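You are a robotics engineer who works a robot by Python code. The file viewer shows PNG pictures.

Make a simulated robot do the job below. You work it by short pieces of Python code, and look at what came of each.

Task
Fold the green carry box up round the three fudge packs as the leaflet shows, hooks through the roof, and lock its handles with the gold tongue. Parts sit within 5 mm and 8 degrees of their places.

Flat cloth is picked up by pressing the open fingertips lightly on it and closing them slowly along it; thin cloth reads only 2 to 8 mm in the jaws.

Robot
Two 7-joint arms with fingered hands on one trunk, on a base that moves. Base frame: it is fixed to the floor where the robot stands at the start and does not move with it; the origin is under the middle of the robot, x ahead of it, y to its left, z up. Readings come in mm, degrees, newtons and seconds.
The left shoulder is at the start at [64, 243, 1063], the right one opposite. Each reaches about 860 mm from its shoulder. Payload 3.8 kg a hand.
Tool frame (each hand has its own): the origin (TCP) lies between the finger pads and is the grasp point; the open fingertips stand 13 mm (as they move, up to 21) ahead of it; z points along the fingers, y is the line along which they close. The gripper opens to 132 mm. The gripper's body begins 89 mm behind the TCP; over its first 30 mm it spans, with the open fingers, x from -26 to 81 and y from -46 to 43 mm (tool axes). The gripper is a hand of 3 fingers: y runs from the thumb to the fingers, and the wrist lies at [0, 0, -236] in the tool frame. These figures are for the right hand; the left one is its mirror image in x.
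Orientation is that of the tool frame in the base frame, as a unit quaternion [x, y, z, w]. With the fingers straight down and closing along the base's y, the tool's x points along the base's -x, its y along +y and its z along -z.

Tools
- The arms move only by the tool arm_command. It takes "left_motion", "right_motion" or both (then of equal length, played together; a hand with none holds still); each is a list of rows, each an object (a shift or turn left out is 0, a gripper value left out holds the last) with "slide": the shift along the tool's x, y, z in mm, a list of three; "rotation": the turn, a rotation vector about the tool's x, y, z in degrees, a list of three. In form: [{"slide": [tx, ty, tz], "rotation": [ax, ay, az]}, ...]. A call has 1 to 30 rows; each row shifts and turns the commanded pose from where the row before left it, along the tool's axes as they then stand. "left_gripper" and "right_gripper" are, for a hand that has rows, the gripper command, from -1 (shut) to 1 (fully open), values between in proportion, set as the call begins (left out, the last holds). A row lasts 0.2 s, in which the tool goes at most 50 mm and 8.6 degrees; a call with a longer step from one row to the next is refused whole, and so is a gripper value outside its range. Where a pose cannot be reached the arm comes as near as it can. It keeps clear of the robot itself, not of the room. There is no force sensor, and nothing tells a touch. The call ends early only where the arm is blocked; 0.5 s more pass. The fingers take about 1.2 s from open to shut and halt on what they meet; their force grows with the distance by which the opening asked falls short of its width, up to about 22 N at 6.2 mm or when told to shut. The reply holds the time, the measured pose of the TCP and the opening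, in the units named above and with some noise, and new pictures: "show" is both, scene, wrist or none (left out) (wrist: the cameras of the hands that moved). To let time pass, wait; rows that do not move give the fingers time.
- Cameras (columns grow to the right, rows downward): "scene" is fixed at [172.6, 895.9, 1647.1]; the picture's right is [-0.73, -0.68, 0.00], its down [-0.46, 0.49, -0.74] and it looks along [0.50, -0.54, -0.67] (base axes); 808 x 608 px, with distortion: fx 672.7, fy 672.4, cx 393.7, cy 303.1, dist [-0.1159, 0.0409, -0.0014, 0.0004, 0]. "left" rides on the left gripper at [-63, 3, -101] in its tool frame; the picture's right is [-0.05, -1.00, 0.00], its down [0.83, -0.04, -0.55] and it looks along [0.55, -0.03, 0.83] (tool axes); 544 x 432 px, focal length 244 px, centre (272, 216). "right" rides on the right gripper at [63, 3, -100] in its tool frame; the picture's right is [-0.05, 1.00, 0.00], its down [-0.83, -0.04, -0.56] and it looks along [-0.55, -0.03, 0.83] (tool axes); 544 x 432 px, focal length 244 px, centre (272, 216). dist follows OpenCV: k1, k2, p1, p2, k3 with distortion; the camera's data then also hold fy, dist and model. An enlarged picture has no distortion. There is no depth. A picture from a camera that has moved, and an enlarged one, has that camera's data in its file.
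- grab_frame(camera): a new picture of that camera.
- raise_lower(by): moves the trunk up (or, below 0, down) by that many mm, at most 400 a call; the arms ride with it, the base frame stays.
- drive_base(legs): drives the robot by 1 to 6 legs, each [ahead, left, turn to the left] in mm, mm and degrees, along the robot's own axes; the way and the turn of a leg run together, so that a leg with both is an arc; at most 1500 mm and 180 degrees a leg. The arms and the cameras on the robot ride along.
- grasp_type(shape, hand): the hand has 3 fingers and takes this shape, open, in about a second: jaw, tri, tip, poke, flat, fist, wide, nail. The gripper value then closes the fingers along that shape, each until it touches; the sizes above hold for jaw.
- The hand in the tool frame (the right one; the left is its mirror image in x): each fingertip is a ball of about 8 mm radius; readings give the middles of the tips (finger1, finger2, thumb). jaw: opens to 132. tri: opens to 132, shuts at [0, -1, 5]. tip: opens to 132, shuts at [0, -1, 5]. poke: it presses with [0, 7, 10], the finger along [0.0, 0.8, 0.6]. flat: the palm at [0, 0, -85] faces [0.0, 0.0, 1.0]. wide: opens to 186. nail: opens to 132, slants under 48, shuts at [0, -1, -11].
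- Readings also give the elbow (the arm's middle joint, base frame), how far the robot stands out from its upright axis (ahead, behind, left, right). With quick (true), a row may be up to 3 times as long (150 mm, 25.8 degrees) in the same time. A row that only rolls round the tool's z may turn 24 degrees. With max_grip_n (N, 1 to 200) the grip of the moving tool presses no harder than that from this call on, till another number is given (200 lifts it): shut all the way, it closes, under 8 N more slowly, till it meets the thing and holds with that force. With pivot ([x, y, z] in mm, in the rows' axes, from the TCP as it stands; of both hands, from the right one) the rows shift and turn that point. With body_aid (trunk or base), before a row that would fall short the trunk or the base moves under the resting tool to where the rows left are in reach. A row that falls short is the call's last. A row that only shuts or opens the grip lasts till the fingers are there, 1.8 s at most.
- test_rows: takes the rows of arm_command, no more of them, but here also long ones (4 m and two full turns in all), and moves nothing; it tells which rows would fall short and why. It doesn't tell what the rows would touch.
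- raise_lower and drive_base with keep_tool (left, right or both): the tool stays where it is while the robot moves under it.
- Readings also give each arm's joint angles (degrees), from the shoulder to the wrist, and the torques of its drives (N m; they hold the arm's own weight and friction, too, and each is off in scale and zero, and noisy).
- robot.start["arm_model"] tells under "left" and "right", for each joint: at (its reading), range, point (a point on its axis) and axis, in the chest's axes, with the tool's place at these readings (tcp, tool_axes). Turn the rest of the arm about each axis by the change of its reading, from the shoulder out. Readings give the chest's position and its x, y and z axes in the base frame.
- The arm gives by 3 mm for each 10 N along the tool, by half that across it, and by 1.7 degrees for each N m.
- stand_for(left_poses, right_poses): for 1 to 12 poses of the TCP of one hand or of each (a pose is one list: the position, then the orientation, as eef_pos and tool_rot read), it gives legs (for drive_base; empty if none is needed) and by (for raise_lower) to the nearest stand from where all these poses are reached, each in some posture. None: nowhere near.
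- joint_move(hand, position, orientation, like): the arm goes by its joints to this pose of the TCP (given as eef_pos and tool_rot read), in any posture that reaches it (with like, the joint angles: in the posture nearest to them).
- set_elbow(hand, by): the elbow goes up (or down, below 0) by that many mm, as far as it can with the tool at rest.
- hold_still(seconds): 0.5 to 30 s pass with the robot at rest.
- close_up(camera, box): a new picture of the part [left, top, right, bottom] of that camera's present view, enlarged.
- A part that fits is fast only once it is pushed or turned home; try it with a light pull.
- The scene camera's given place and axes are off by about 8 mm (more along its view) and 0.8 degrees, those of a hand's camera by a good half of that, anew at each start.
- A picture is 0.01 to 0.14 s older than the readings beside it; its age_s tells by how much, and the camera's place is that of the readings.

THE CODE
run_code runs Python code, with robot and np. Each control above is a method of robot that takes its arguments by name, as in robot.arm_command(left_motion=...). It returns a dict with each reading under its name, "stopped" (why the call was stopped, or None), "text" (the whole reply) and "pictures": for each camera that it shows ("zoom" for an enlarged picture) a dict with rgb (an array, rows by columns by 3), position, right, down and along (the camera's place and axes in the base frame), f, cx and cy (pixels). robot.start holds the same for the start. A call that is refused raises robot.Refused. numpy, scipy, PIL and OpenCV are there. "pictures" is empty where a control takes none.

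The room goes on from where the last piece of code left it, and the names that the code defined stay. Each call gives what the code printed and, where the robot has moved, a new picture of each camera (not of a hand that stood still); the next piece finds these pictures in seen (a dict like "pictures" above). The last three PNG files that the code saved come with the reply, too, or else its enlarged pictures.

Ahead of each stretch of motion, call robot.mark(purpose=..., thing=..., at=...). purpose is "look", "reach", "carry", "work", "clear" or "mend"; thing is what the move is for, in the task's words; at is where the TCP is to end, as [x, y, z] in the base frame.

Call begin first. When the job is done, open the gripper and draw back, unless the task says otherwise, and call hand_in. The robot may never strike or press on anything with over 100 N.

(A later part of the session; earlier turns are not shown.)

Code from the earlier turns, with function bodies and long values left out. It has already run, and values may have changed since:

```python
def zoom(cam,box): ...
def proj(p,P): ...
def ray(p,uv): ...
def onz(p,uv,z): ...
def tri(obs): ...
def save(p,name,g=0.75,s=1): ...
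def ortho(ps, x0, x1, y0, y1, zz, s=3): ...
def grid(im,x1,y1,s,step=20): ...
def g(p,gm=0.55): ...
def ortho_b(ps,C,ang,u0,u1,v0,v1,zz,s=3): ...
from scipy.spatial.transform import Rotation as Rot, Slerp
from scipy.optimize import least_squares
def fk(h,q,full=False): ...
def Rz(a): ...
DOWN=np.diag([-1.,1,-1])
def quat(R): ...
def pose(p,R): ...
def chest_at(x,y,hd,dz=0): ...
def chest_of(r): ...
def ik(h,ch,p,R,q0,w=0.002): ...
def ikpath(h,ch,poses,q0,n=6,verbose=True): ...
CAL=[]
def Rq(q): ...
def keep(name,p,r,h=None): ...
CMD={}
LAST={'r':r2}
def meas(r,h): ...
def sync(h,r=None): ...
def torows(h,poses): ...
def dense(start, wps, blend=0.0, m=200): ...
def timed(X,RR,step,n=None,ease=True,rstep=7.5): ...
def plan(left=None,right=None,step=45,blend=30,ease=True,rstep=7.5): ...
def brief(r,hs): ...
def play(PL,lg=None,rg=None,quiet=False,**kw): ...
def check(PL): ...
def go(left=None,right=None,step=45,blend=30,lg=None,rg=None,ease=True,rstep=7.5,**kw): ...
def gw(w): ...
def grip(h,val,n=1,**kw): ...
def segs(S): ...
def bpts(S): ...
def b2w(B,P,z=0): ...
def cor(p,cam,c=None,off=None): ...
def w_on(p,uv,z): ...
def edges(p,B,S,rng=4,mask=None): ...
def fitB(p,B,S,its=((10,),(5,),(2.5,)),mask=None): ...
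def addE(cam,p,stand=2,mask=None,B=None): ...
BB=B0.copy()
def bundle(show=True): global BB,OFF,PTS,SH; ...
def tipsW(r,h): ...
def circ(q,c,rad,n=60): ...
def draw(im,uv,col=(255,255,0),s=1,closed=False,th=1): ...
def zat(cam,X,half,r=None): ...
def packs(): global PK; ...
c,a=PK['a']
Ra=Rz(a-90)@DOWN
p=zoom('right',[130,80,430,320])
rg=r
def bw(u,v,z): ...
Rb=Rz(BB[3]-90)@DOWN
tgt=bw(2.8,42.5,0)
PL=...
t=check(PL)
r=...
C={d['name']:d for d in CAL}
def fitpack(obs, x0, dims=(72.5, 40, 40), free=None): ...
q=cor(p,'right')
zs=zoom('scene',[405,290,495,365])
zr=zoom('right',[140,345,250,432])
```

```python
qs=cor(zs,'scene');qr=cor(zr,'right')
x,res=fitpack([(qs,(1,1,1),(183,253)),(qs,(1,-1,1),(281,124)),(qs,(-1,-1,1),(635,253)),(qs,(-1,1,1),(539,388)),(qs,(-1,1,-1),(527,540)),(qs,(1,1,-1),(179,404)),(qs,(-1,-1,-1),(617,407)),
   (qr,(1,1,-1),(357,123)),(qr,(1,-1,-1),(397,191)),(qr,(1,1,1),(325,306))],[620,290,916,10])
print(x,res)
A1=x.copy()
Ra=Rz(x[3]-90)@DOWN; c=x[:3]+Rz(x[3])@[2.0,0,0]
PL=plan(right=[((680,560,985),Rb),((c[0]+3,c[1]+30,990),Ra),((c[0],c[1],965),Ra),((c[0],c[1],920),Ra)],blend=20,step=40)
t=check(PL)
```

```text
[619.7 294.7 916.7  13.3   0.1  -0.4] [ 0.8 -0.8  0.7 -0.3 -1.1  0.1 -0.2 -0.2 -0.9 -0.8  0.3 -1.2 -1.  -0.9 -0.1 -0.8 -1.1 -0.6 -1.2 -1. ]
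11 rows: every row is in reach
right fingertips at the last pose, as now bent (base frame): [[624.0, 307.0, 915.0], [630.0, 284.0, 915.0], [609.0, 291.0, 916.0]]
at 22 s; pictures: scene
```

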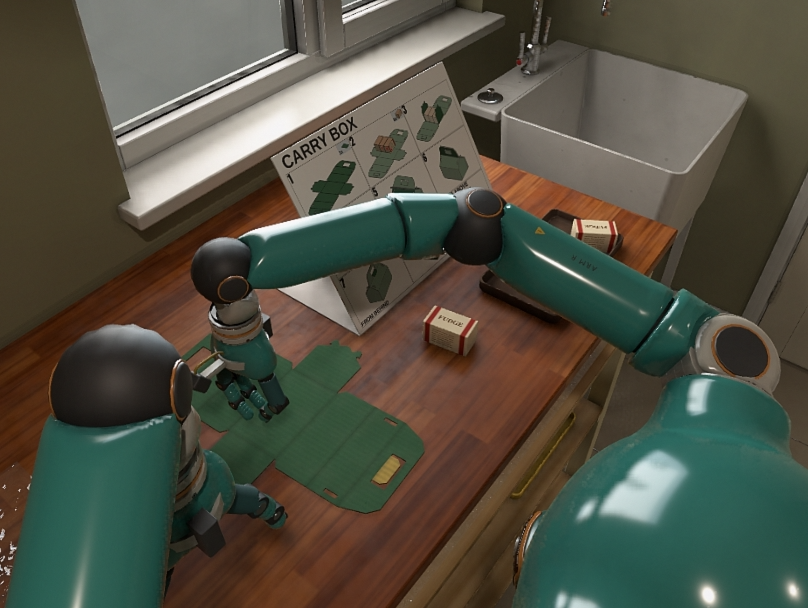

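```python
robot.mark(purpose='mend',thing='first fudge pack',at=[c[0],c[1],920])
r=play(PL,rg=gw(102),max_grip_n=200)
r=grip('right',-1)
pz1=zoom('right',[130,80,430,320])
r=go(right=[((c[0],c[1],950),Ra)],step=12)
pz2=zoom('right',[130,80,430,320])
t=robot.hold_still(seconds=1.0); print(t['right_gripper_width'],t['right_fingertips'])
pz3=zoom('right',[130,80,430,320])
```

```text
right pos [621.2 292.6 922.5] err [-0.4 -2.5  2.5] rerr [-0.1  0.1  0.1] w 100.4 elbow [461.5, 43.1, 1163.8] q [117.1, 84.4, -78.6, 116.7, 104.3, -88.0, 50.0]
   tips [[12.1, 59.3, 5.0], [-11.9, 59.4, 6.2], [-0.5, -60.4, 4.1]] tq [10.68, 2.29, 5.47, -1.8, 0.11, 0.08, 0.09]
right pos [621.3 292.9 922.9] err [-0.3 -2.2  2.9] rerr [-0.1  0.1  0.1] w 71.7 elbow [461.5, 43.1, 1163.8] q [117.1, 84.4, -78.6, 116.6, 104.4, -88.0, 50.0]
   tips [[12.6, 40.4, 5.7], [-11.5, 39.8, 5.8], [0.4, -49.1, 4.0]] tq [10.5, 2.3, 4.98, -2.05, 0.16, 0.03, -0.01]
right pos [621.8 293.9 951.4] err [ 0.2 -1.2  1.4] rerr [0.  0.  0.1] w 67.3 elbow [460.0, 44.2, 1176.6] q [122.1, 84.7, -79.3, 115.0, 107.7, -90.9, 49.2]
   tips [[11.8, 40.5, 4.9], [-12.3, 39.8, 4.7], [0.3, -45.4, 4.0]] tq [11.12, 1.58, 6.63, -2.38, 0.17, 0.0, -0.07]
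67.3 [[11.8, 40.5, 4.9], [-12.3, 39.8, 4.7], [0.3, -45.4, 4.0]]
at 28 s; pictures: scene, right, 092_zoom.png, 094_zoom.png, 096_zoom.png
```

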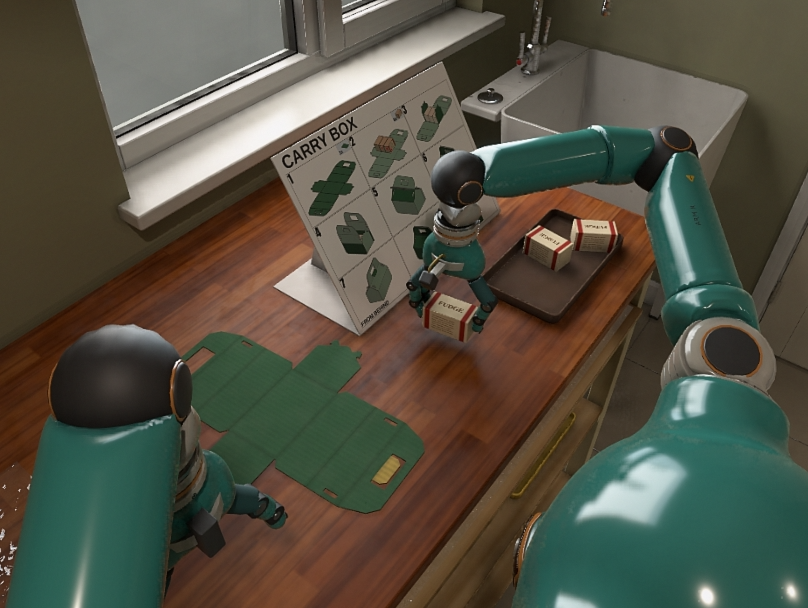

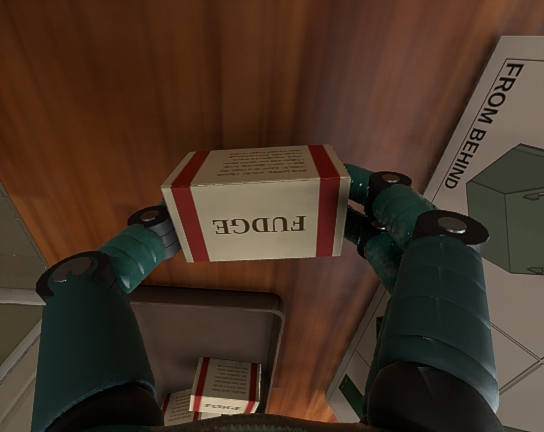

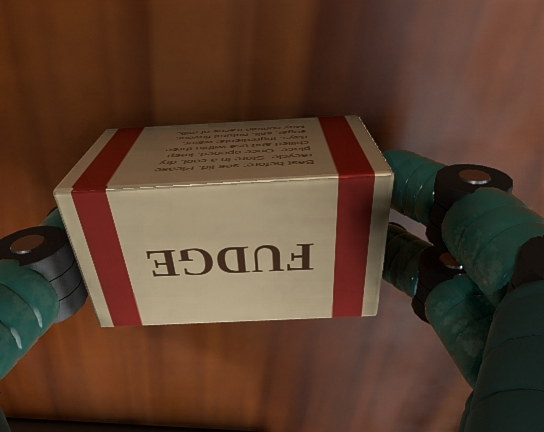

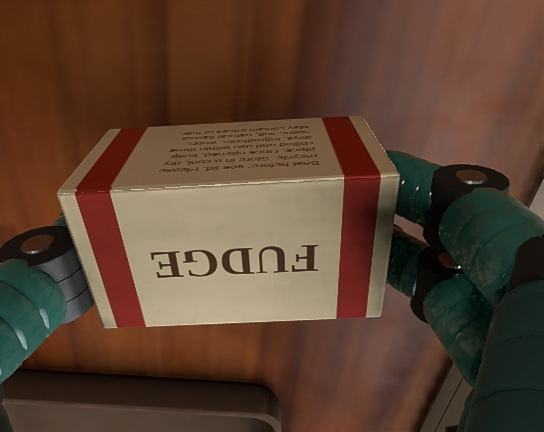

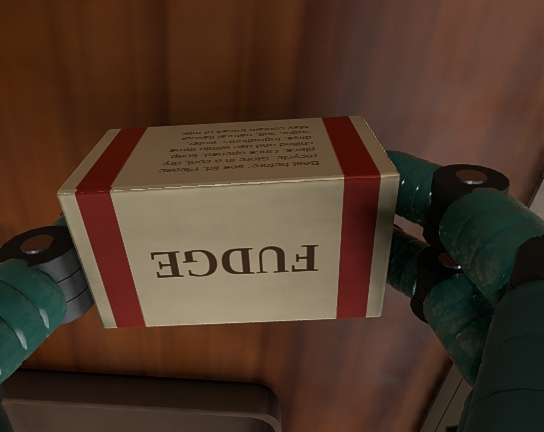

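```python
q=cor(pz3,'right'); r=LAST['r']
x,res=fitpack([(q,(-1,1,1),(57,193)),(q,(1,1,1),(400,174)),(q,(1,-1,1),(382,317)),(q,(-1,-1,1),(104,328)),(q,(1,1,-1),(361,116)),(q,(-1,1,-1),(109,129))],[620,294,945,13],free=0.2)
tp,tR=meas(r,'right'); inh=tR.T@(x[:3]-tp); print(x,res,'in hand',inh)
Rb=Rz(BB[3]-90)@DOWN
tgt=bw(0,42.5,20)-Rb@inh; print(tgt)
robot.mark(purpose='carry',thing='first fudge pack',at=list(tgt))
r=go(right=[((640,400,965),Rb),(tgt+[0,-12,32],Rb),(tgt+[0,0,8],Rb)],step=35,blend=20)
pz=zoom('right',[110,40,450,310]); ps=zoom('scene',[225,355,335,438])
```

```text
[619.4 298.  949.3  13.6   0.1   0.3] [ 0.1 -0.2  0.   0.1 -0.3 -0.1 -0.   0.2  0.2 -0.2  0.1  0.1] in hand [ 4.5 -1.4  2.1]
[694.6 600.7 920. ]
right pos [692.6 602.2 928.6] err [-2.   1.5  0.6] rerr [ 0.  -0.2  0.1] w 67.2 elbow [558.7, 329.7, 1158.2] q [128.5, 28.2, -82.6, 65.9, 104.2, -90.0, 60.8]
   tips [[11.8, 40.5, 4.9], [-12.3, 39.8, 4.7], [0.3, -45.4, 4.0]] tq [17.61, 4.77, 5.39, -1.93, 0.04, 0.16, -0.01]
at 31 s; pictures: scene, right, 099_zoom.png, 100_zoom.png
```

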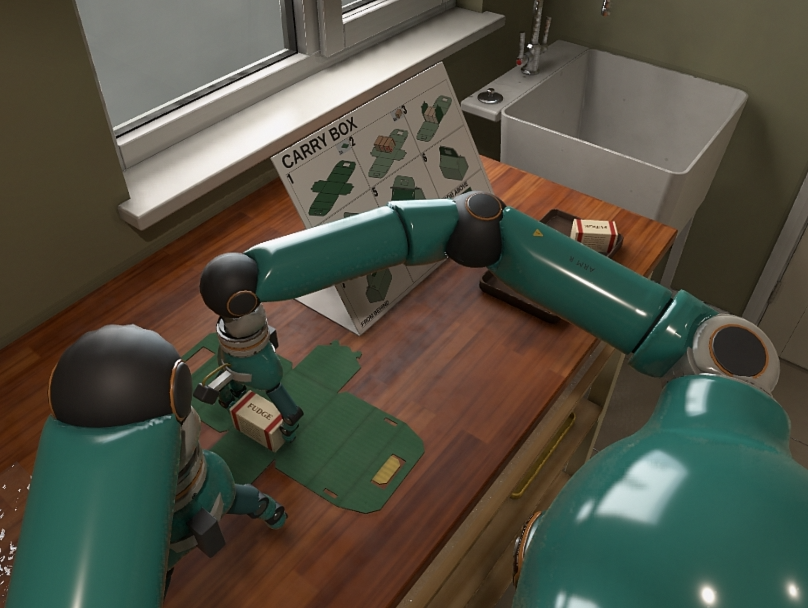

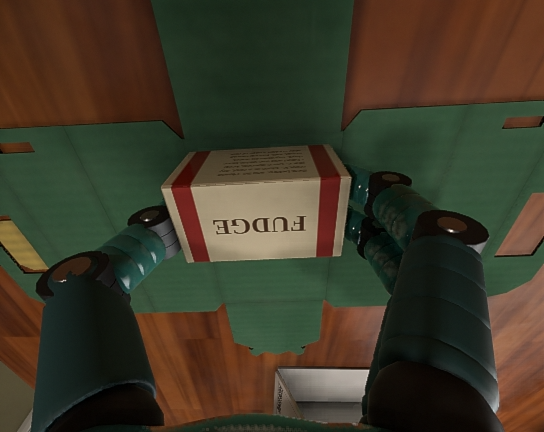

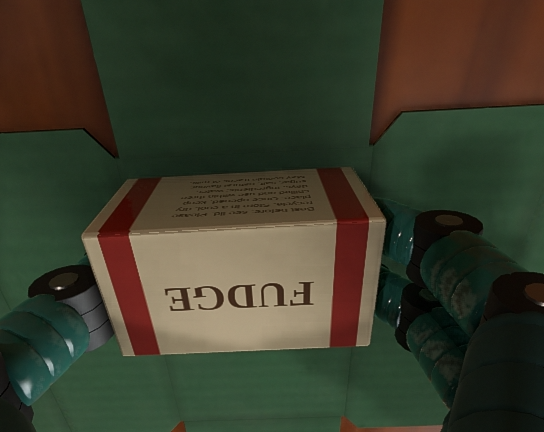

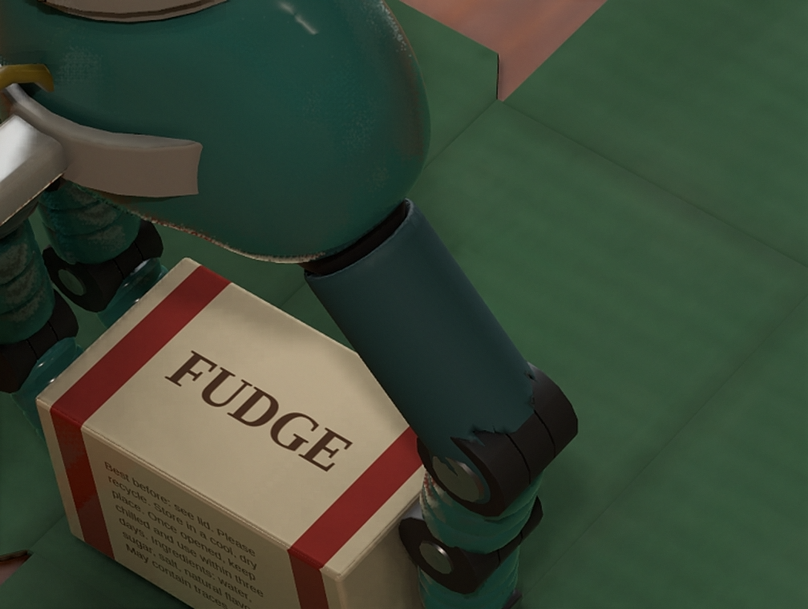

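```python
def w2b(X,B=None):
    B=BB if B is None else B
    return (np.array(X,float)-B[:3])@Rz(B[3])
q=cor(pz,'right');qs=cor(ps,'scene')
x,res=fitpack([(q,(-1,1,1),(82,236)),(q,(1,1,1),(386,219)),(q,(1,-1,1),(370,345)),(q,(-1,-1,1),(124,356)),(q,(1,1,-1),(351,167)),(q,(-1,1,-1),(128,179))],[690,604,925,9],free=0.2)
print(w2b(x[:3]),x[3:],res)
x2,res=fitpack([(qs,(1,1,1),(36,398)),(qs,(1,-1,1),(188,257)),(qs,(-1,1,1),(338,578)),(qs,(1,1,-1),(72,535)),(q,(-1,1,1),(82,236)),(q,(1,1,1),(386,219)),(q,(1,-1,1),(370,345)),(q,(-1,-1,1),(124,356))],[690,604,925,9],free=0.2)
print(w2b(x2[:3]),x2[3:],res)
print([w2b(onz(q,uv,BB[2])) for uv in [(118,157),(369,145),(83,128),(401,112)]])
```

```text
[-1.9 43.  27.4] [9.6 0.2 0.3] [ 0.1 -0.1  0.   0.  -0.2 -0.  -0.1  0.1  0.2 -0.2 -0.1  0.2]
[-2.  43.3 27. ] [9.9 0.5 0. ] [ 0.2 -0.2 -0.5 -0.1  0.1 -0.8  0.2 -0.8 -0.1 -0.3 -0.4 -0.4 -0.4 -0.5 -0.  -0.4]
[array([-42.6,  68.2,   0. ]), array([40.9, 67.9,  0. ]), array([-51.5,  77.9,   0. ]), array([49.9, 77.6,  0. ])]
at 31 s; pictures: none, as the robot has not moved
```

```python
def shift(h,d,yaw=0): 
    p,R=CMD[h]; return (p+Rz(BB[3])@np.array(d,float),Rz(yaw)@R)
r=go(right=[shift('right',(1.3,-1.0,-7.8),-0.4)],step=4)
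r=grip('right',gw(94))
pz=zoom('right',[110,40,450,310])
c,a=PK['b']; Ra=Rz(a-90)@DOWN; c=c+Rz(a)@[1.0,0,0]
robot.mark(purpose='reach',thing='second fudge pack',at=[c[0],c[1],934])
p0=CMD['right'][0]
r=go(right=[(p0+[0,0,55],Rb),((640,400,990),Rz(6-90)@DOWN),((c[0],c[1]+20,990),Ra),((c[0],c[1],968),Ra)],step=45,blend=20)
pz2=zoom('right',[110,40,450,310])
```

```text
right pos [693.6 599.3 922.8] err [-2.5 -0.6  2.6] rerr [ 0.2 -0.3 -0. ] w 67.1 elbow [564.4, 330.3, 1156.2] q [127.9, 28.3, -82.7, 66.0, 103.8, -89.4, 61.0]
   tips [[11.8, 40.5, 4.9], [-12.3, 39.8, 4.7], [0.3, -45.4, 4.0]] tq [14.16, 4.21, 4.53, -1.33, -0.06, -0.06, 0.05]
right pos [694.6 599.4 919.7] err [-1.5 -0.5 -0.5] rerr [ 0.  -0.2 -0. ] w 91.7 elbow [562.3, 330.8, 1152.8] q [127.7, 28.2, -82.8, 66.0, 103.7, -89.3, 61.0]
   tips [[12.2, 54.6, 4.8], [-12.3, 55.2, 5.2], [-0.8, -56.3, 3.9]] tq [16.43, 4.5, 5.63, -1.17, 0.16, 0.09, 0.08]
right pos [620.4  24.5 969.6] err [-0.8 -0.1  1.6] rerr [ 0.2 -0.   0.2] w 91.9 elbow [327.6, -29.5, 1171.4] q [110.7, 111.4, -77.0, 95.1, 106.6, -95.3, 17.9]
   tips [[12.2, 54.6, 4.8], [-12.3, 55.2, 5.2], [-0.8, -56.3, 3.9]] tq [5.73, 3.21, 5.74, -1.73, 0.04, 0.18, 0.05]
at 37 s; pictures: scene, right, 104_zoom.png, 106_zoom.png
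```

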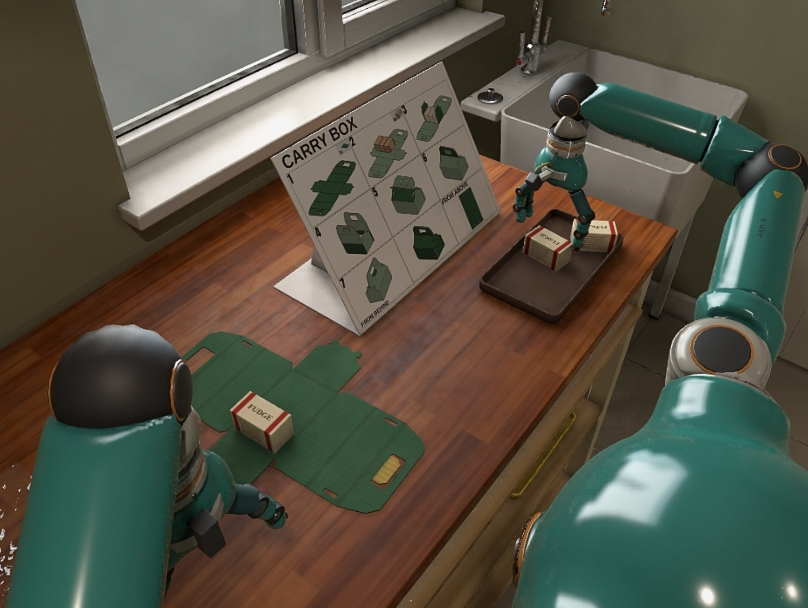

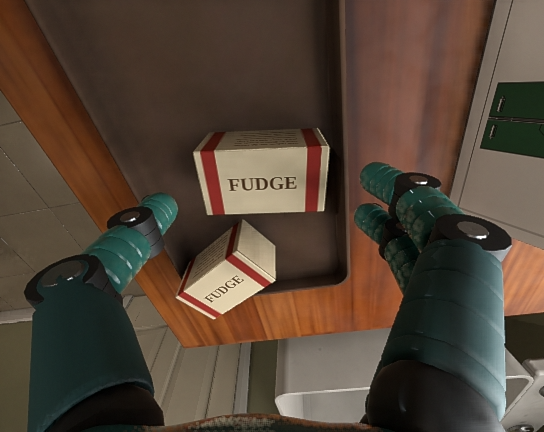

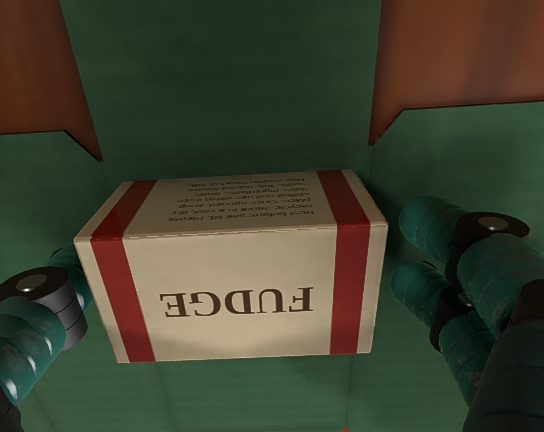

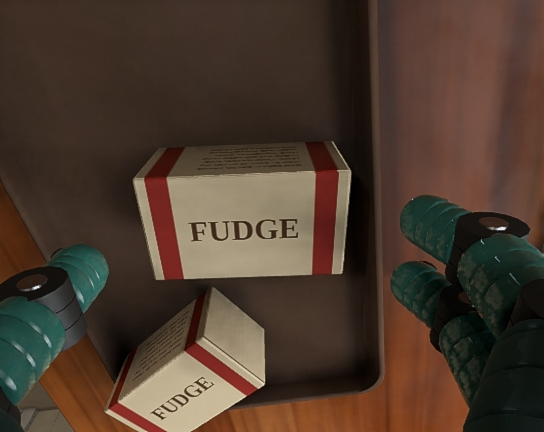

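```python
q=cor(pz,'right')
x,res=fitpack([(q,(-1,1,1),(73,240)),(q,(1,1,1),(389,224)),(q,(1,-1,1),(372,352)),(q,(-1,-1,1),(118,364)),(q,(1,1,-1),(353,169)),(q,(-1,1,-1),(123,181))],[690,604,925,9],free=0.2)
print(w2b(x[:3]),x[3:],res)
print([w2b(onz(q,uv,BB[2])) for uv in [(102,161),(369,146),(65,130),(404,109)]])
q=cor(pz2,'right')
x,res=fitpack([(q,(-1,1,1),(133,178)),(q,(1,1,1),(351,170)),(q,(1,-1,1),(343,274)),(q,(-1,-1,1),(156,280)),(q,(1,1,-1),(333,141)),(q,(-1,1,-1),(161,147))],[620,24,925,-3],free=0.2)
print(x,res); XB=x
for zz in (912,916,920): print(zz,onz(q,(375,200),zz),onz(q,(381,200),zz))
ps=zoom('scene',[215,375,315,450]); save(ps,'a.png')
ps2=zoom('scene',[470,200,630,325]); save(ps2,'b.png')
```

```text
[ 0.7 41.6 23.4] [9.1 0.1 0.2] [ 0.2  0.   0.1 -0.1 -0.2  0.2 -0.1 -0.   0.  -0.2 -0.   0.1]
[array([-41.9,  67.4,   0. ]), array([42.1, 67.2,  0. ]), array([-50.4,  77.3,   0. ]), array([51.3, 77.4,  0. ])]
[620.9  27.5 924.8  -3.   -0.4  -0.6] [ 0.1  0.1  0.2  0.  -0.2 -0.1 -0.2 -0.4  0.3 -0.1 -0.3  0.4]
912 [675.2  20.7 912. ] [677.8  20.4 912. ]
916 [674.1  22.3 916. ] [676.6  22.1 916. ]
920 [673.  24. 920.] [675.5  23.8 920. ]
at 37 s; pictures: a.png, b.png
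```

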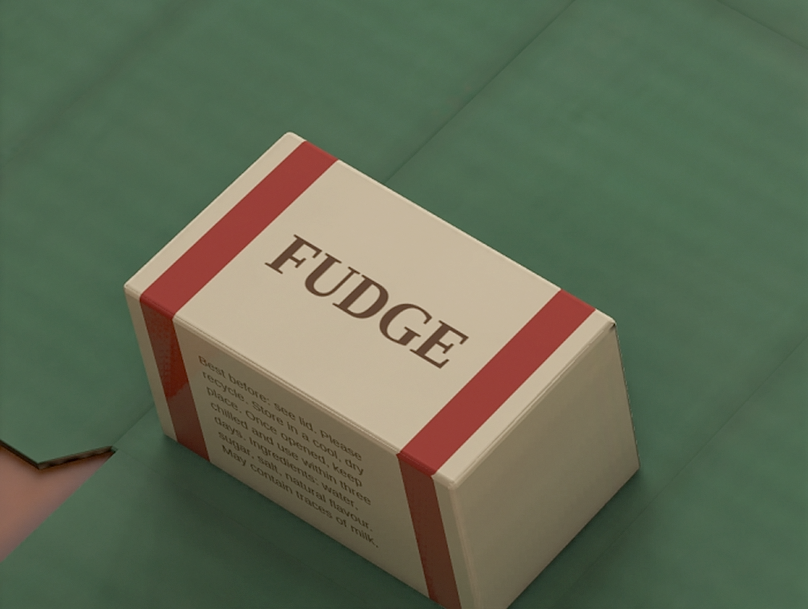

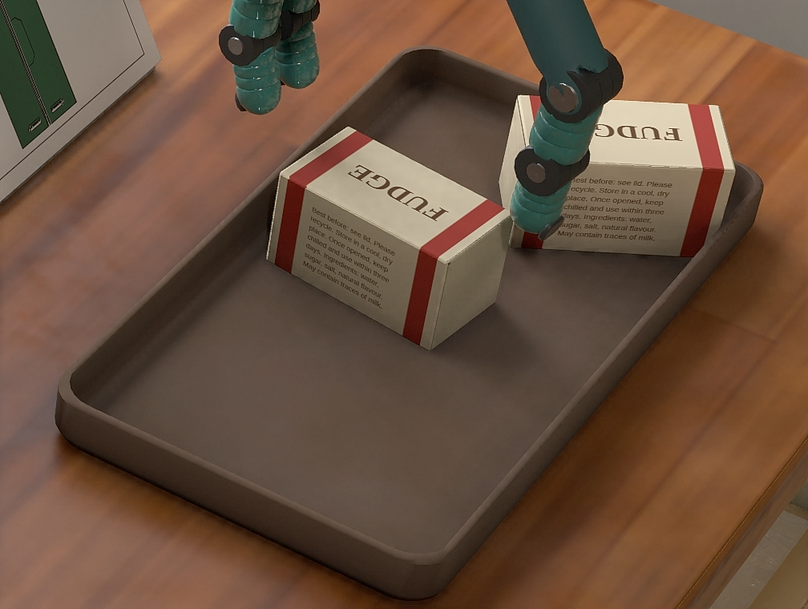

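```python
DIM=(74.2,41,41)
qs=cor(ps,'scene')
x,res=fitpack([(qs,(1,1,1),(123,287)),(qs,(1,-1,1),(289,130)),(qs,(-1,-1,1),(619,321)),(qs,(-1,1,1),(453,487)),(qs,(-1,-1,-1),(640,470)),(qs,(1,1,-1),(164,435))],list(bw(0,42,20.5))+[9],dims=DIM)
print(w2b(x[:3]),x[3:],res)
for uv in [(123,287),(289,130),(619,321),(453,487)]: print(w2b(onz(qs,uv,BB[2]+41)))
for uv in [(640,470),(164,435),(115,447)]: print(w2b(onz(qs,uv,BB[2])))
q=cor(pz2,'right')
x,res=fitpack([(q,(-1,1,1),(133,178)),(q,(1,1,1),(351,170)),(q,(1,-1,1),(343,274)),(q,(-1,-1,1),(156,280)),(q,(1,1,-1),(333,141)),(q,(-1,1,-1),(161,147))],[620,24,925,-3],free=0.2,dims=DIM)
print(x,res); XB=x
q2=cor(ps2,'scene')
a_=onz(q2,(150,290),900) 
for zz in (912,914,916,918,920): print(zz,onz(q,(378,200),zz),onz(q2,(240,208),zz))
```

```text
[ 2.1 40.  17. ] [ 9.1  0.2 -0.1] [-0.  -0.   0.2  0.2 -0.4  0.   0.   0.1  0.4 -0.2 -0.2 -0.1]
[36.8 61.9 41. ]
[37.  21.1 41. ]
[-37.5  21.2  41. ]
[-36.9  62.   41. ]
[-36.9  21.9   0. ]
[36.8 61.9  0. ]
[42.1 68.5  0. ]
[620.6  26.  921.3  -3.   -0.4  -0.6] [ 0.1  0.1  0.2  0.  -0.2 -0.1 -0.2 -0.3  0.3 -0.1 -0.3  0.4]
912 [676.5  20.5 912. ] [676.2  35.7 912. ]
914 [675.9  21.4 914. ] [674.9  38.  914. ]
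916 [675.4  22.2 916. ] [673.5  40.3 916. ]
918 [674.8  23.1 918. ] [672.2  42.6 918. ]
920 [674.3  23.9 920. ] [670.8  44.9 920. ]
at 37 s; pictures: none, as the robot has not moved
```

```python
c=XB[:3]+Rz(XB[3])@[2.0,0,0]; Ra=Rz(XB[3]-90)@DOWN
robot.mark(purpose='reach',thing='second fudge pack',at=[c[0],c[1],930])
r=go(right=[((c[0],c[1],930),Ra)],step=14)
r=grip('right',-1,2)
robot.mark(purpose='carry',thing='second fudge pack',at=list(bw(0,-1,28)))
r=go(right=[((c[0],c[1],975),Ra)],step=16)
pz=zoom('right',[110,40,450,310])
```

```text
right pos [621.3  25.7 932.3] err [-1.3 -0.2  2.3] rerr [ 0.1 -0.4 -0.2] w 91.6 elbow [325.1, -28.7, 1167.1] q [106.7, 111.8, -79.4, 97.8, 106.0, -88.1, 19.0]
   tips [[12.2, 54.6, 4.8], [-12.3, 55.2, 5.2], [-0.8, -56.3, 3.9]] tq [4.04, 3.0, 3.78, -1.05, 0.35, 0.1, 0.0]
right pos [622.1  26.9 932.7] err [-0.5  1.   2.7] rerr [ 0.1 -0.9  0.4] w 68.2 elbow [325.9, -28.0, 1169.8] q [106.8, 112.0, -79.3, 98.1, 106.0, -87.6, 18.6]
   tips [[12.0, 44.4, 4.7], [-12.1, 45.9, 4.6], [0.3, -40.4, 4.1]] tq [3.08, 3.42, 2.96, -0.5, 0.62, -0.56, 0.19]
right pos [621.1  26.1 975.3] err [-1.5  0.2  0.3] rerr [ 0.2 -0.  -0.1] w 67.3 elbow [333.2, -27.5, 1170.6] q [109.5, 110.9, -74.6, 94.8, 106.7, -96.3, 18.8]
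   tips [[12.0, 44.4, 4.7], [-11.9, 43.6, 5.4], [0.3, -40.4, 4.1]] tq [6.36, 2.76, 6.13, -1.99, 0.05, 0.01, -0.01]
at 41 s; pictures: scene, right, 113_zoom.png
```

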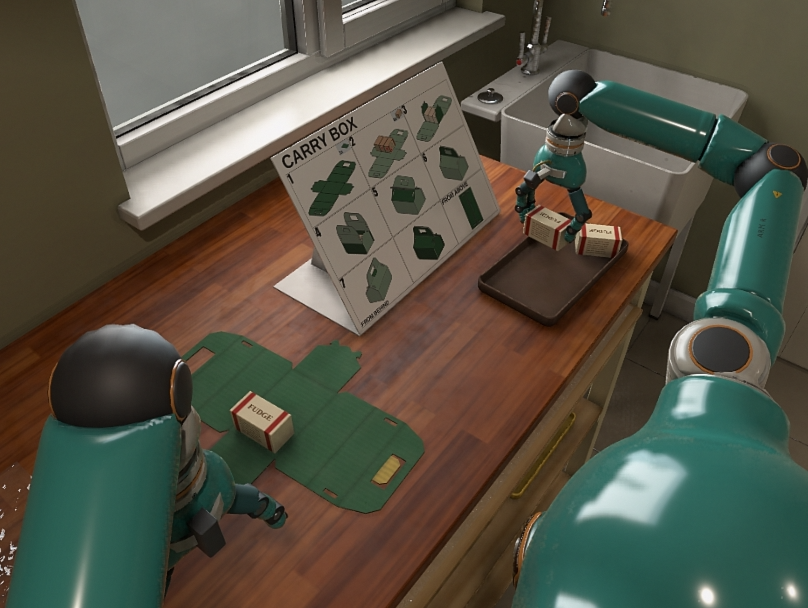

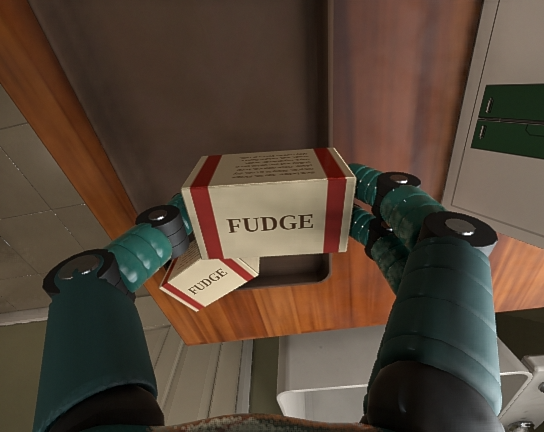

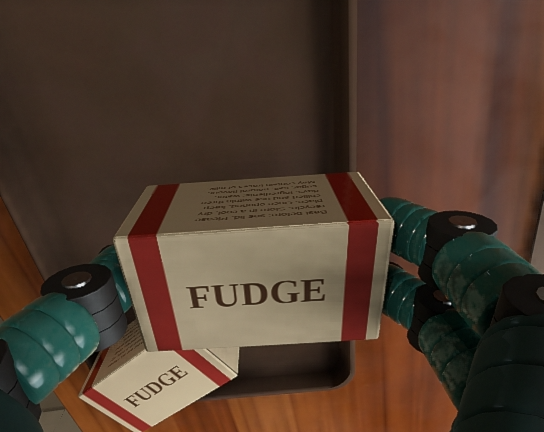

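```python
q=cor(pz,'right')
x,res=fitpack([(q,(-1,1,1),(113,237)),(q,(1,1,1),(393,219)),(q,(1,-1,1),(379,339)),(q,(-1,-1,1),(146,351)),(q,(1,1,-1),(358,171)),(q,(-1,1,-1),(148,186))],[620,24,965,-3],free=0.2,dims=DIM)
tp,tR=meas(r,'right'); inh=tR.T@(x[:3]-tp); dy=x[3]-(np.degrees(np.arctan2(tR[1,1],tR[0,1]))); print(x,res,'in hand',inh,dy)
Rb=Rz(BB[3]-90-dy)@DOWN
tgt=bw(0,-1,20.5)-Rb@inh; print(tgt)
r=go(right=[((615,130,985),Ra),((640,400,972),Rb),(tgt+[4,-30,22],Rb),(tgt+[2,-7,6],Rb)],step=35,blend=20)
pz=zoom('right',[110,40,450,310]); ps=zoom('scene',[215,360,335,450])
```

```text
[624.9  24.7 963.2  -2.1  -0.7   0.6] [-0.2 -0.   0.1 -0.1 -0.3 -0.1  0.2  0.2  0.2  0.1  0.  -0.1] in hand [-1.3  3.9 12.1] 1.0371064440091828
[695.5 562.7 930.5]
right pos [696.3 556.6 935.8] err [-1.2  0.9 -0.7] rerr [-0.   0.2 -0.1] w 66.9 elbow [569.0, 286.1, 1146.3] q [125.6, 35.9, -76.9, 73.5, 101.1, -94.0, 62.3]
   tips [[12.0, 44.4, 4.7], [-11.9, 43.6, 5.4], [0.3, -40.4, 4.1]] tq [15.87, 4.2, 5.81, -1.1, -0.02, 0.16, 0.14]
at 45 s; pictures: scene, right, 116_zoom.png, 117_zoom.png
```

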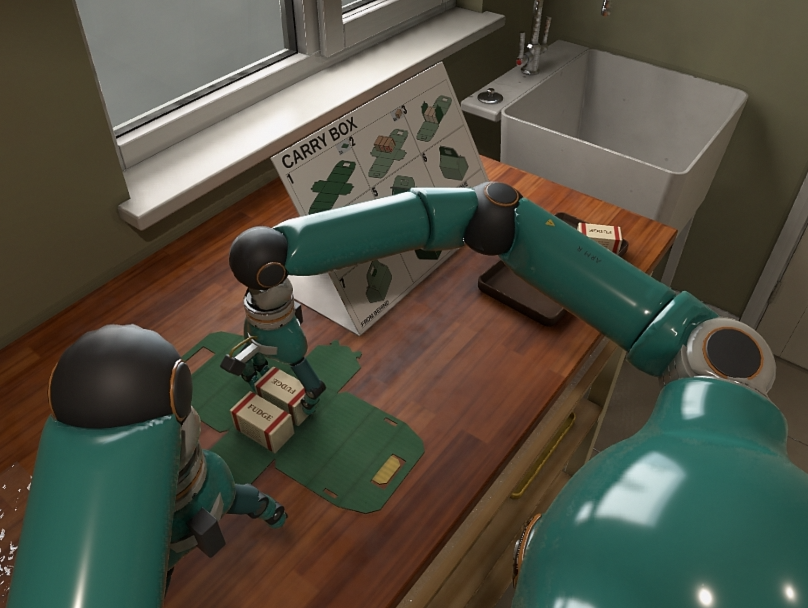

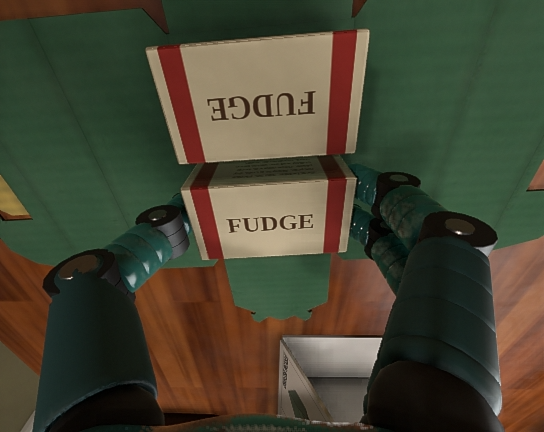

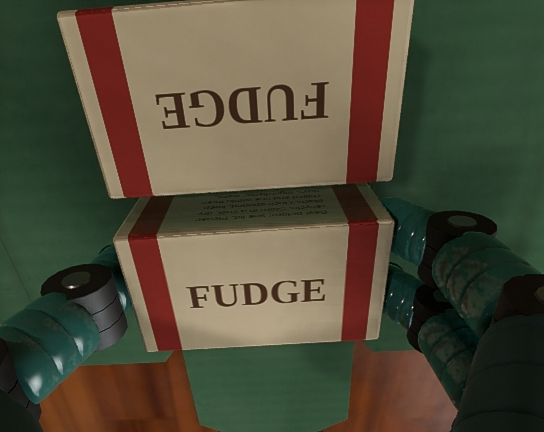

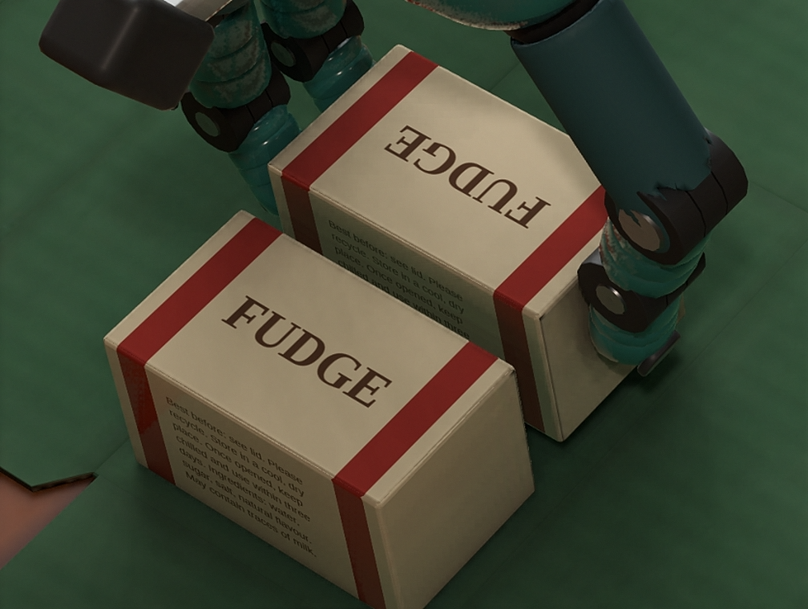

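```python
q=cor(pz,'right')
x,res=fitpack([(q,(-1,1,1),(113,237)),(q,(1,1,1),(393,219)),(q,(1,-1,1),(379,339)),(q,(-1,-1,1),(146,351))],list(bw(0,-7,26))+[9],free=3,dims=DIM)
p2=w2b(x[:3]); print(p2,x[3:],res)
x1,res=fitpack([(q,(-1,1,1),(57,12)),(q,(1,-1,1),(394,180)),(q,(-1,-1,1),(111,199))],list(bw(0,41,20))+[9],free=3,dims=DIM)
p1=w2b(x1[:3]); print(p1,x1[3:],res)
print([w2b(onz(q,uv,BB[2]+41)) for uv in [(57,12),(394,180),(111,199)]])
p2=w2b(meas(r,'right')[0]+meas(r,'right')[1]@inh); print(p2)
```

```text
[ 0.  -7.8 27.2] [ 9.1 -0.   0. ] [-0.3  0.1  0.2  0.1 -0.2 -0.1  0.3 -0.1]
[ 0.7 41.7 21.7] [ 9.1 -0.   0. ] [-0.1 -0.  -0.   0.   0.1 -0. ]
[array([-36.9,  62.3,  41. ]), array([38.1, 20.7, 41. ]), array([-37.1,  20.8,  41. ])]
[-0.2 -7.1 25.8]
at 45 s; pictures: none, as the robot has not moved
```

```python
r=go(right=[shift('right',(0.3,5.0,-2.5)),shift('right',(0.3,6.0,-6.0))],step=3.5,blend=0)
print(w2b(meas(r,'right')[0]+meas(r,'right')[1]@inh))
r=grip('right',gw(94))
ps=zoom('scene',[215,360,335,450])
c=np.array([570,-64,0]); Ra=Rz(33-90)@DOWN
robot.mark(purpose='reach',thing='third fudge pack',at=[c[0],c[1],936])
p0=CMD['right'][0]
r=go(right=[(p0+[0,0,50],Rb),((640,400,990),Rz(13-90)@DOWN),((c[0]+5,c[1]+30,990),Ra),((c[0],c[1],975),Ra)],step=45,blend=20)
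pz2=zoom('right',[110,40,450,310]); ps2=zoom('scene',[550,195,650,270])
```

```text
right pos [694.6 561.6 930.9] err [-2.2 -0.   0.4] rerr [ 0.1  0.1 -0.1] w 66.9 elbow [569.4, 292.4, 1141.3] q [125.3, 34.9, -77.0, 72.9, 100.6, -93.6, 62.6]
   tips [[12.0, 44.4, 4.7], [-11.9, 43.6, 5.4], [0.3, -40.4, 4.1]] tq [17.14, 3.84, 5.61, -1.54, 0.13, 0.04, 0.03]
[-1.  -1.9 20.9]
right pos [694.6 561.6 931.2] err [-2.2 -0.   0.7] rerr [ 0.2  0.2 -0.1] w 92.7 elbow [569.4, 292.4, 1141.3] q [125.3, 34.9, -77.0, 72.9, 100.7, -93.6, 62.6]
   tips [[12.0, 55.4, 6.3], [-12.1, 55.4, 5.2], [0.1, -55.7, 4.4]] tq [16.64, 4.15, 5.7, -1.02, 0.1, 0.1, -0.04]
right pos [568.5 -66.5 976.5] err [-1.5 -2.5  1.5] rerr [0.1 0.1 0. ] w 93.0 elbow [273.8, -33.7, 1181.4] q [104.2, 121.0, -76.1, 88.7, 108.1, -94.6, -34.1]
   tips [[12.0, 55.4, 6.3], [-12.1, 55.4, 5.2], [0.1, -55.7, 4.4]] tq [3.69, 4.0, 5.73, -1.82, 0.02, 0.2, 0.09]
at 51 s; pictures: scene, right, 121_zoom.png, 123_zoom.png, 124_zoom.png
```

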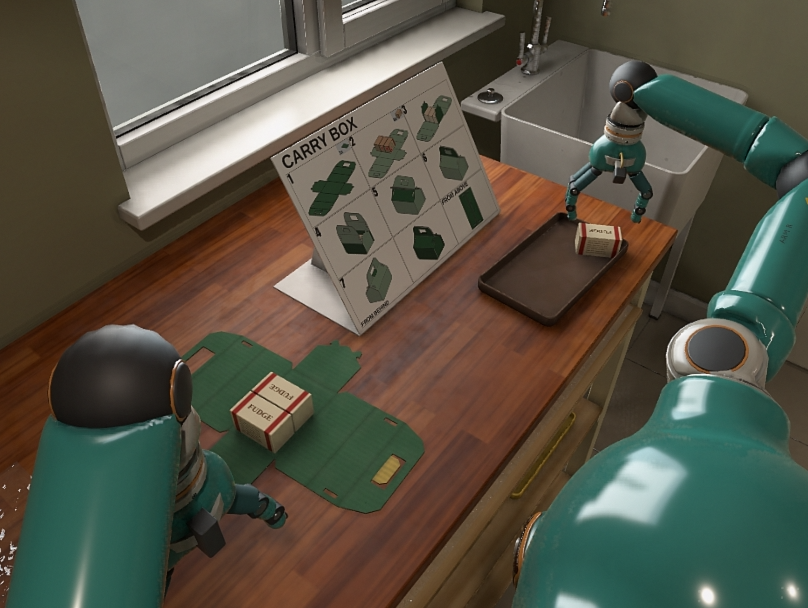

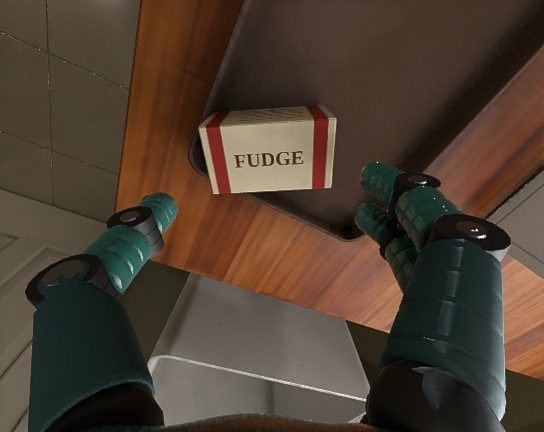

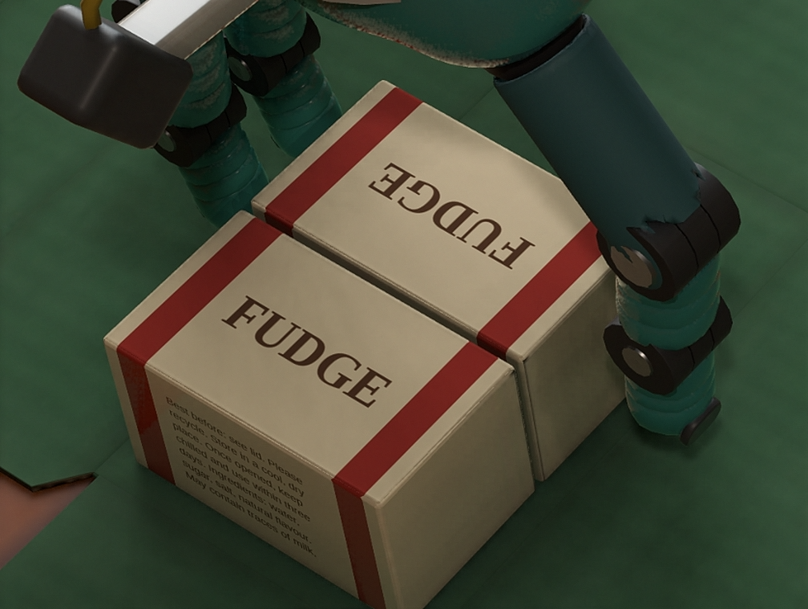

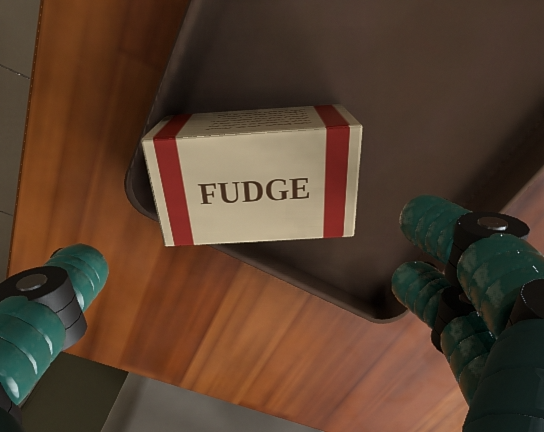

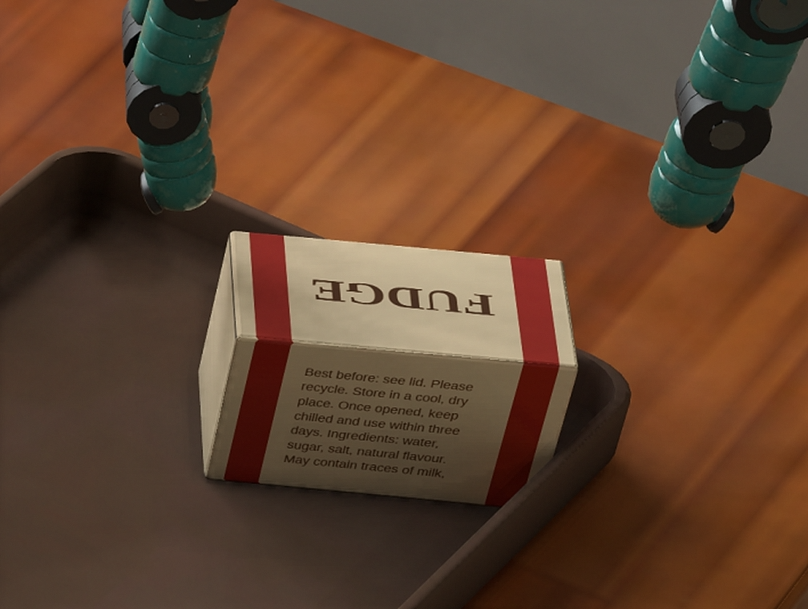

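```python
q=cor(pz2,'right')
x,res=fitpack([(q,(-1,1,1),(141,140)),(q,(1,1,1),(363,124)),(q,(1,-1,1),(354,236)),(q,(-1,-1,1),(165,246)),(q,(1,1,-1),(342,103)),(q,(-1,1,-1),(166,116))],[565,-60,922,33],free=0.5,dims=DIM)
print(x,res)
c=x[:3]+Rz(x[3])@[1.5,0,0]; Ra=Rz(x[3]-90)@DOWN
e=meas(r,'right')[0]-CMD['right'][0]; e[2]=0
r=go(right=[(np.array([c[0],c[1],955])-e*0.6,Ra),(np.array([c[0],c[1],934])-e*0.6,Ra)],step=14,blend=8)
r=grip('right',-1,2)
robot.mark(purpose='carry',thing='third fudge pack',at=list(bw(0,-44,32)))
r=go(right=[(CMD['right'][0]+[0,0,42],Ra)],step=16)
pz=zoom('right',[110,40,450,310])
```

```text
[564.4 -54.6 921.2  34.    0.1  -0.3] [-0.  -0.2 -0.1  0.1  0.2 -0.   0.1  0.2 -0.1  0.1  0.  -0.1]
right pos [564.4 -54.2 934.2] err [-2.1 -2.   0.2] rerr [ 0.   0.  -0.2] w 93.0 elbow [267.1, -34.2, 1181.1] q [101.4, 122.6, -80.3, 95.1, 108.9, -86.3, -32.5]
   tips [[12.0, 55.4, 6.3], [-12.1, 55.4, 5.2], [0.1, -55.7, 4.4]] tq [3.16, 3.84, 5.45, -1.97, 0.12, 0.08, -0.02]
right pos [564.5 -54.1 934. ] err [-2.  -1.9 -0. ] rerr [-0.   0.2 -0.2] w 67.2 elbow [269.3, -32.1, 1180.6] q [101.4, 122.5, -80.2, 95.0, 108.8, -86.4, -32.4]
   tips [[11.5, 39.9, 5.5], [-12.7, 40.3, 4.8], [-0.3, -45.2, 3.8]] tq [3.1, 4.01, 5.8, -1.75, 0.14, 0.04, 0.05]
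right pos [565.2 -53.9 976.6] err [-1.3 -1.7  0.6] rerr [ 0.2 -0.1 -0.3] w 67.1 elbow [269.3, -35.5, 1180.3] q [107.3, 122.1, -78.0, 92.6, 107.8, -94.7, -32.0]
   tips [[11.5, 39.9, 5.5], [-12.7, 40.3, 4.8], [-0.3, -45.2, 3.8]] tq [4.02, 3.54, 6.32, -1.96, 0.13, -0.03, 0.05]
at 55 s; pictures: scene, right, 129_zoom.png
```

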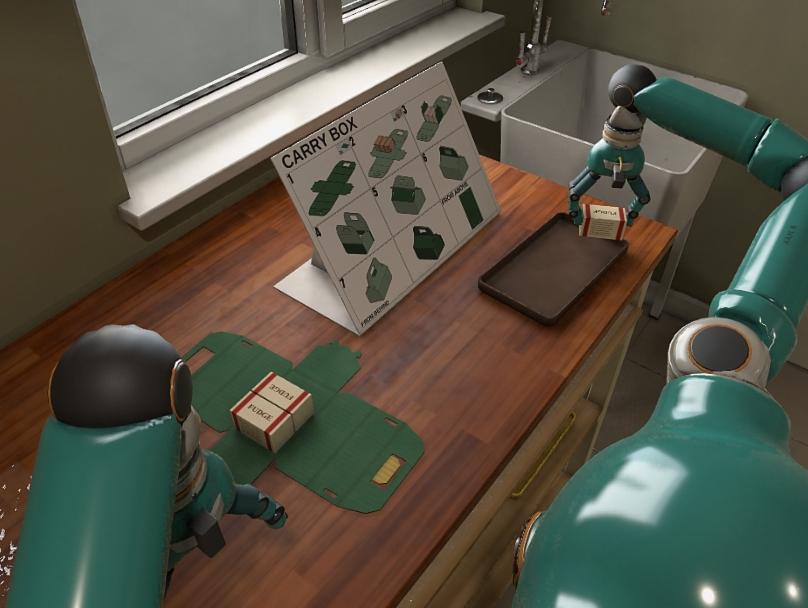

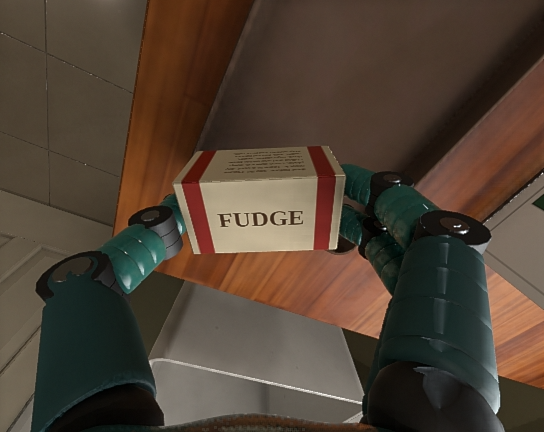

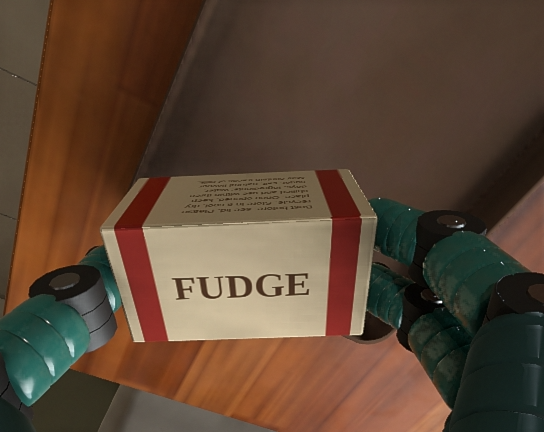

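```python
q=cor(pz,'right')
x,res=fitpack([(q,(-1,1,1),(99,230)),(q,(1,1,1),(377,215)),(q,(1,-1,1),(364,334)),(q,(-1,-1,1),(134,342)),(q,(1,1,-1),(349,169)),(q,(-1,1,-1),(138,179))],[565,-54,965,34],free=0.2,dims=DIM)
tp,tR=meas(r,'right'); inh=tR.T@(x[:3]-tp); dy=x[3]-(np.degrees(np.arctan2(tR[1,1],tR[0,1]))); print(x,res,'in hand',inh,dy)
Rb=Rz(BB[3]-90-dy)@DOWN
tgt=bw(0,-44,20.5)-Rb@inh; print(tgt)
r=go(right=[((585,100,985),Rz(25-90)@DOWN),((645,380,972),Rb),(tgt+[4,-30,20],Rb),(tgt+[3,-7,6],Rb)],step=35,blend=20)
pz=zoom('right',[110,40,450,310]); ps=zoom('scene',[225,340,355,440])
print(w2b(meas(r,'right')[0]+meas(r,'right')[1]@inh))
```

```text
[565.2 -53.1 964.   33.9  -0.2  -0.2] [ 0.  -0.3  0.1  0.1 -0.3  0.1  0.   0.4 -0.3 -0.4  0.3 -0. ] in hand [ 0.7  0.4 12.7] 0.25161829502086164
[706.1 518.8 931.1]
right pos [708.  512.2 939. ] err [-1.1  0.4  1.9] rerr [ 0.1  0.2 -0.2] w 66.9 elbow [572.7, 250.6, 1140.9] q [121.4, 41.6, -73.8, 77.1, 98.7, -95.5, 59.0]
   tips [[11.5, 39.9, 5.5], [-12.7, 40.3, 4.8], [-0.3, -45.2, 3.8]] tq [17.14, 4.18, 5.77, -1.23, 0.17, 0.07, 0.04]
[  0.8 -50.8  28.4]
at 60 s; pictures: scene, right, 132_zoom.png, 133_zoom.png
```

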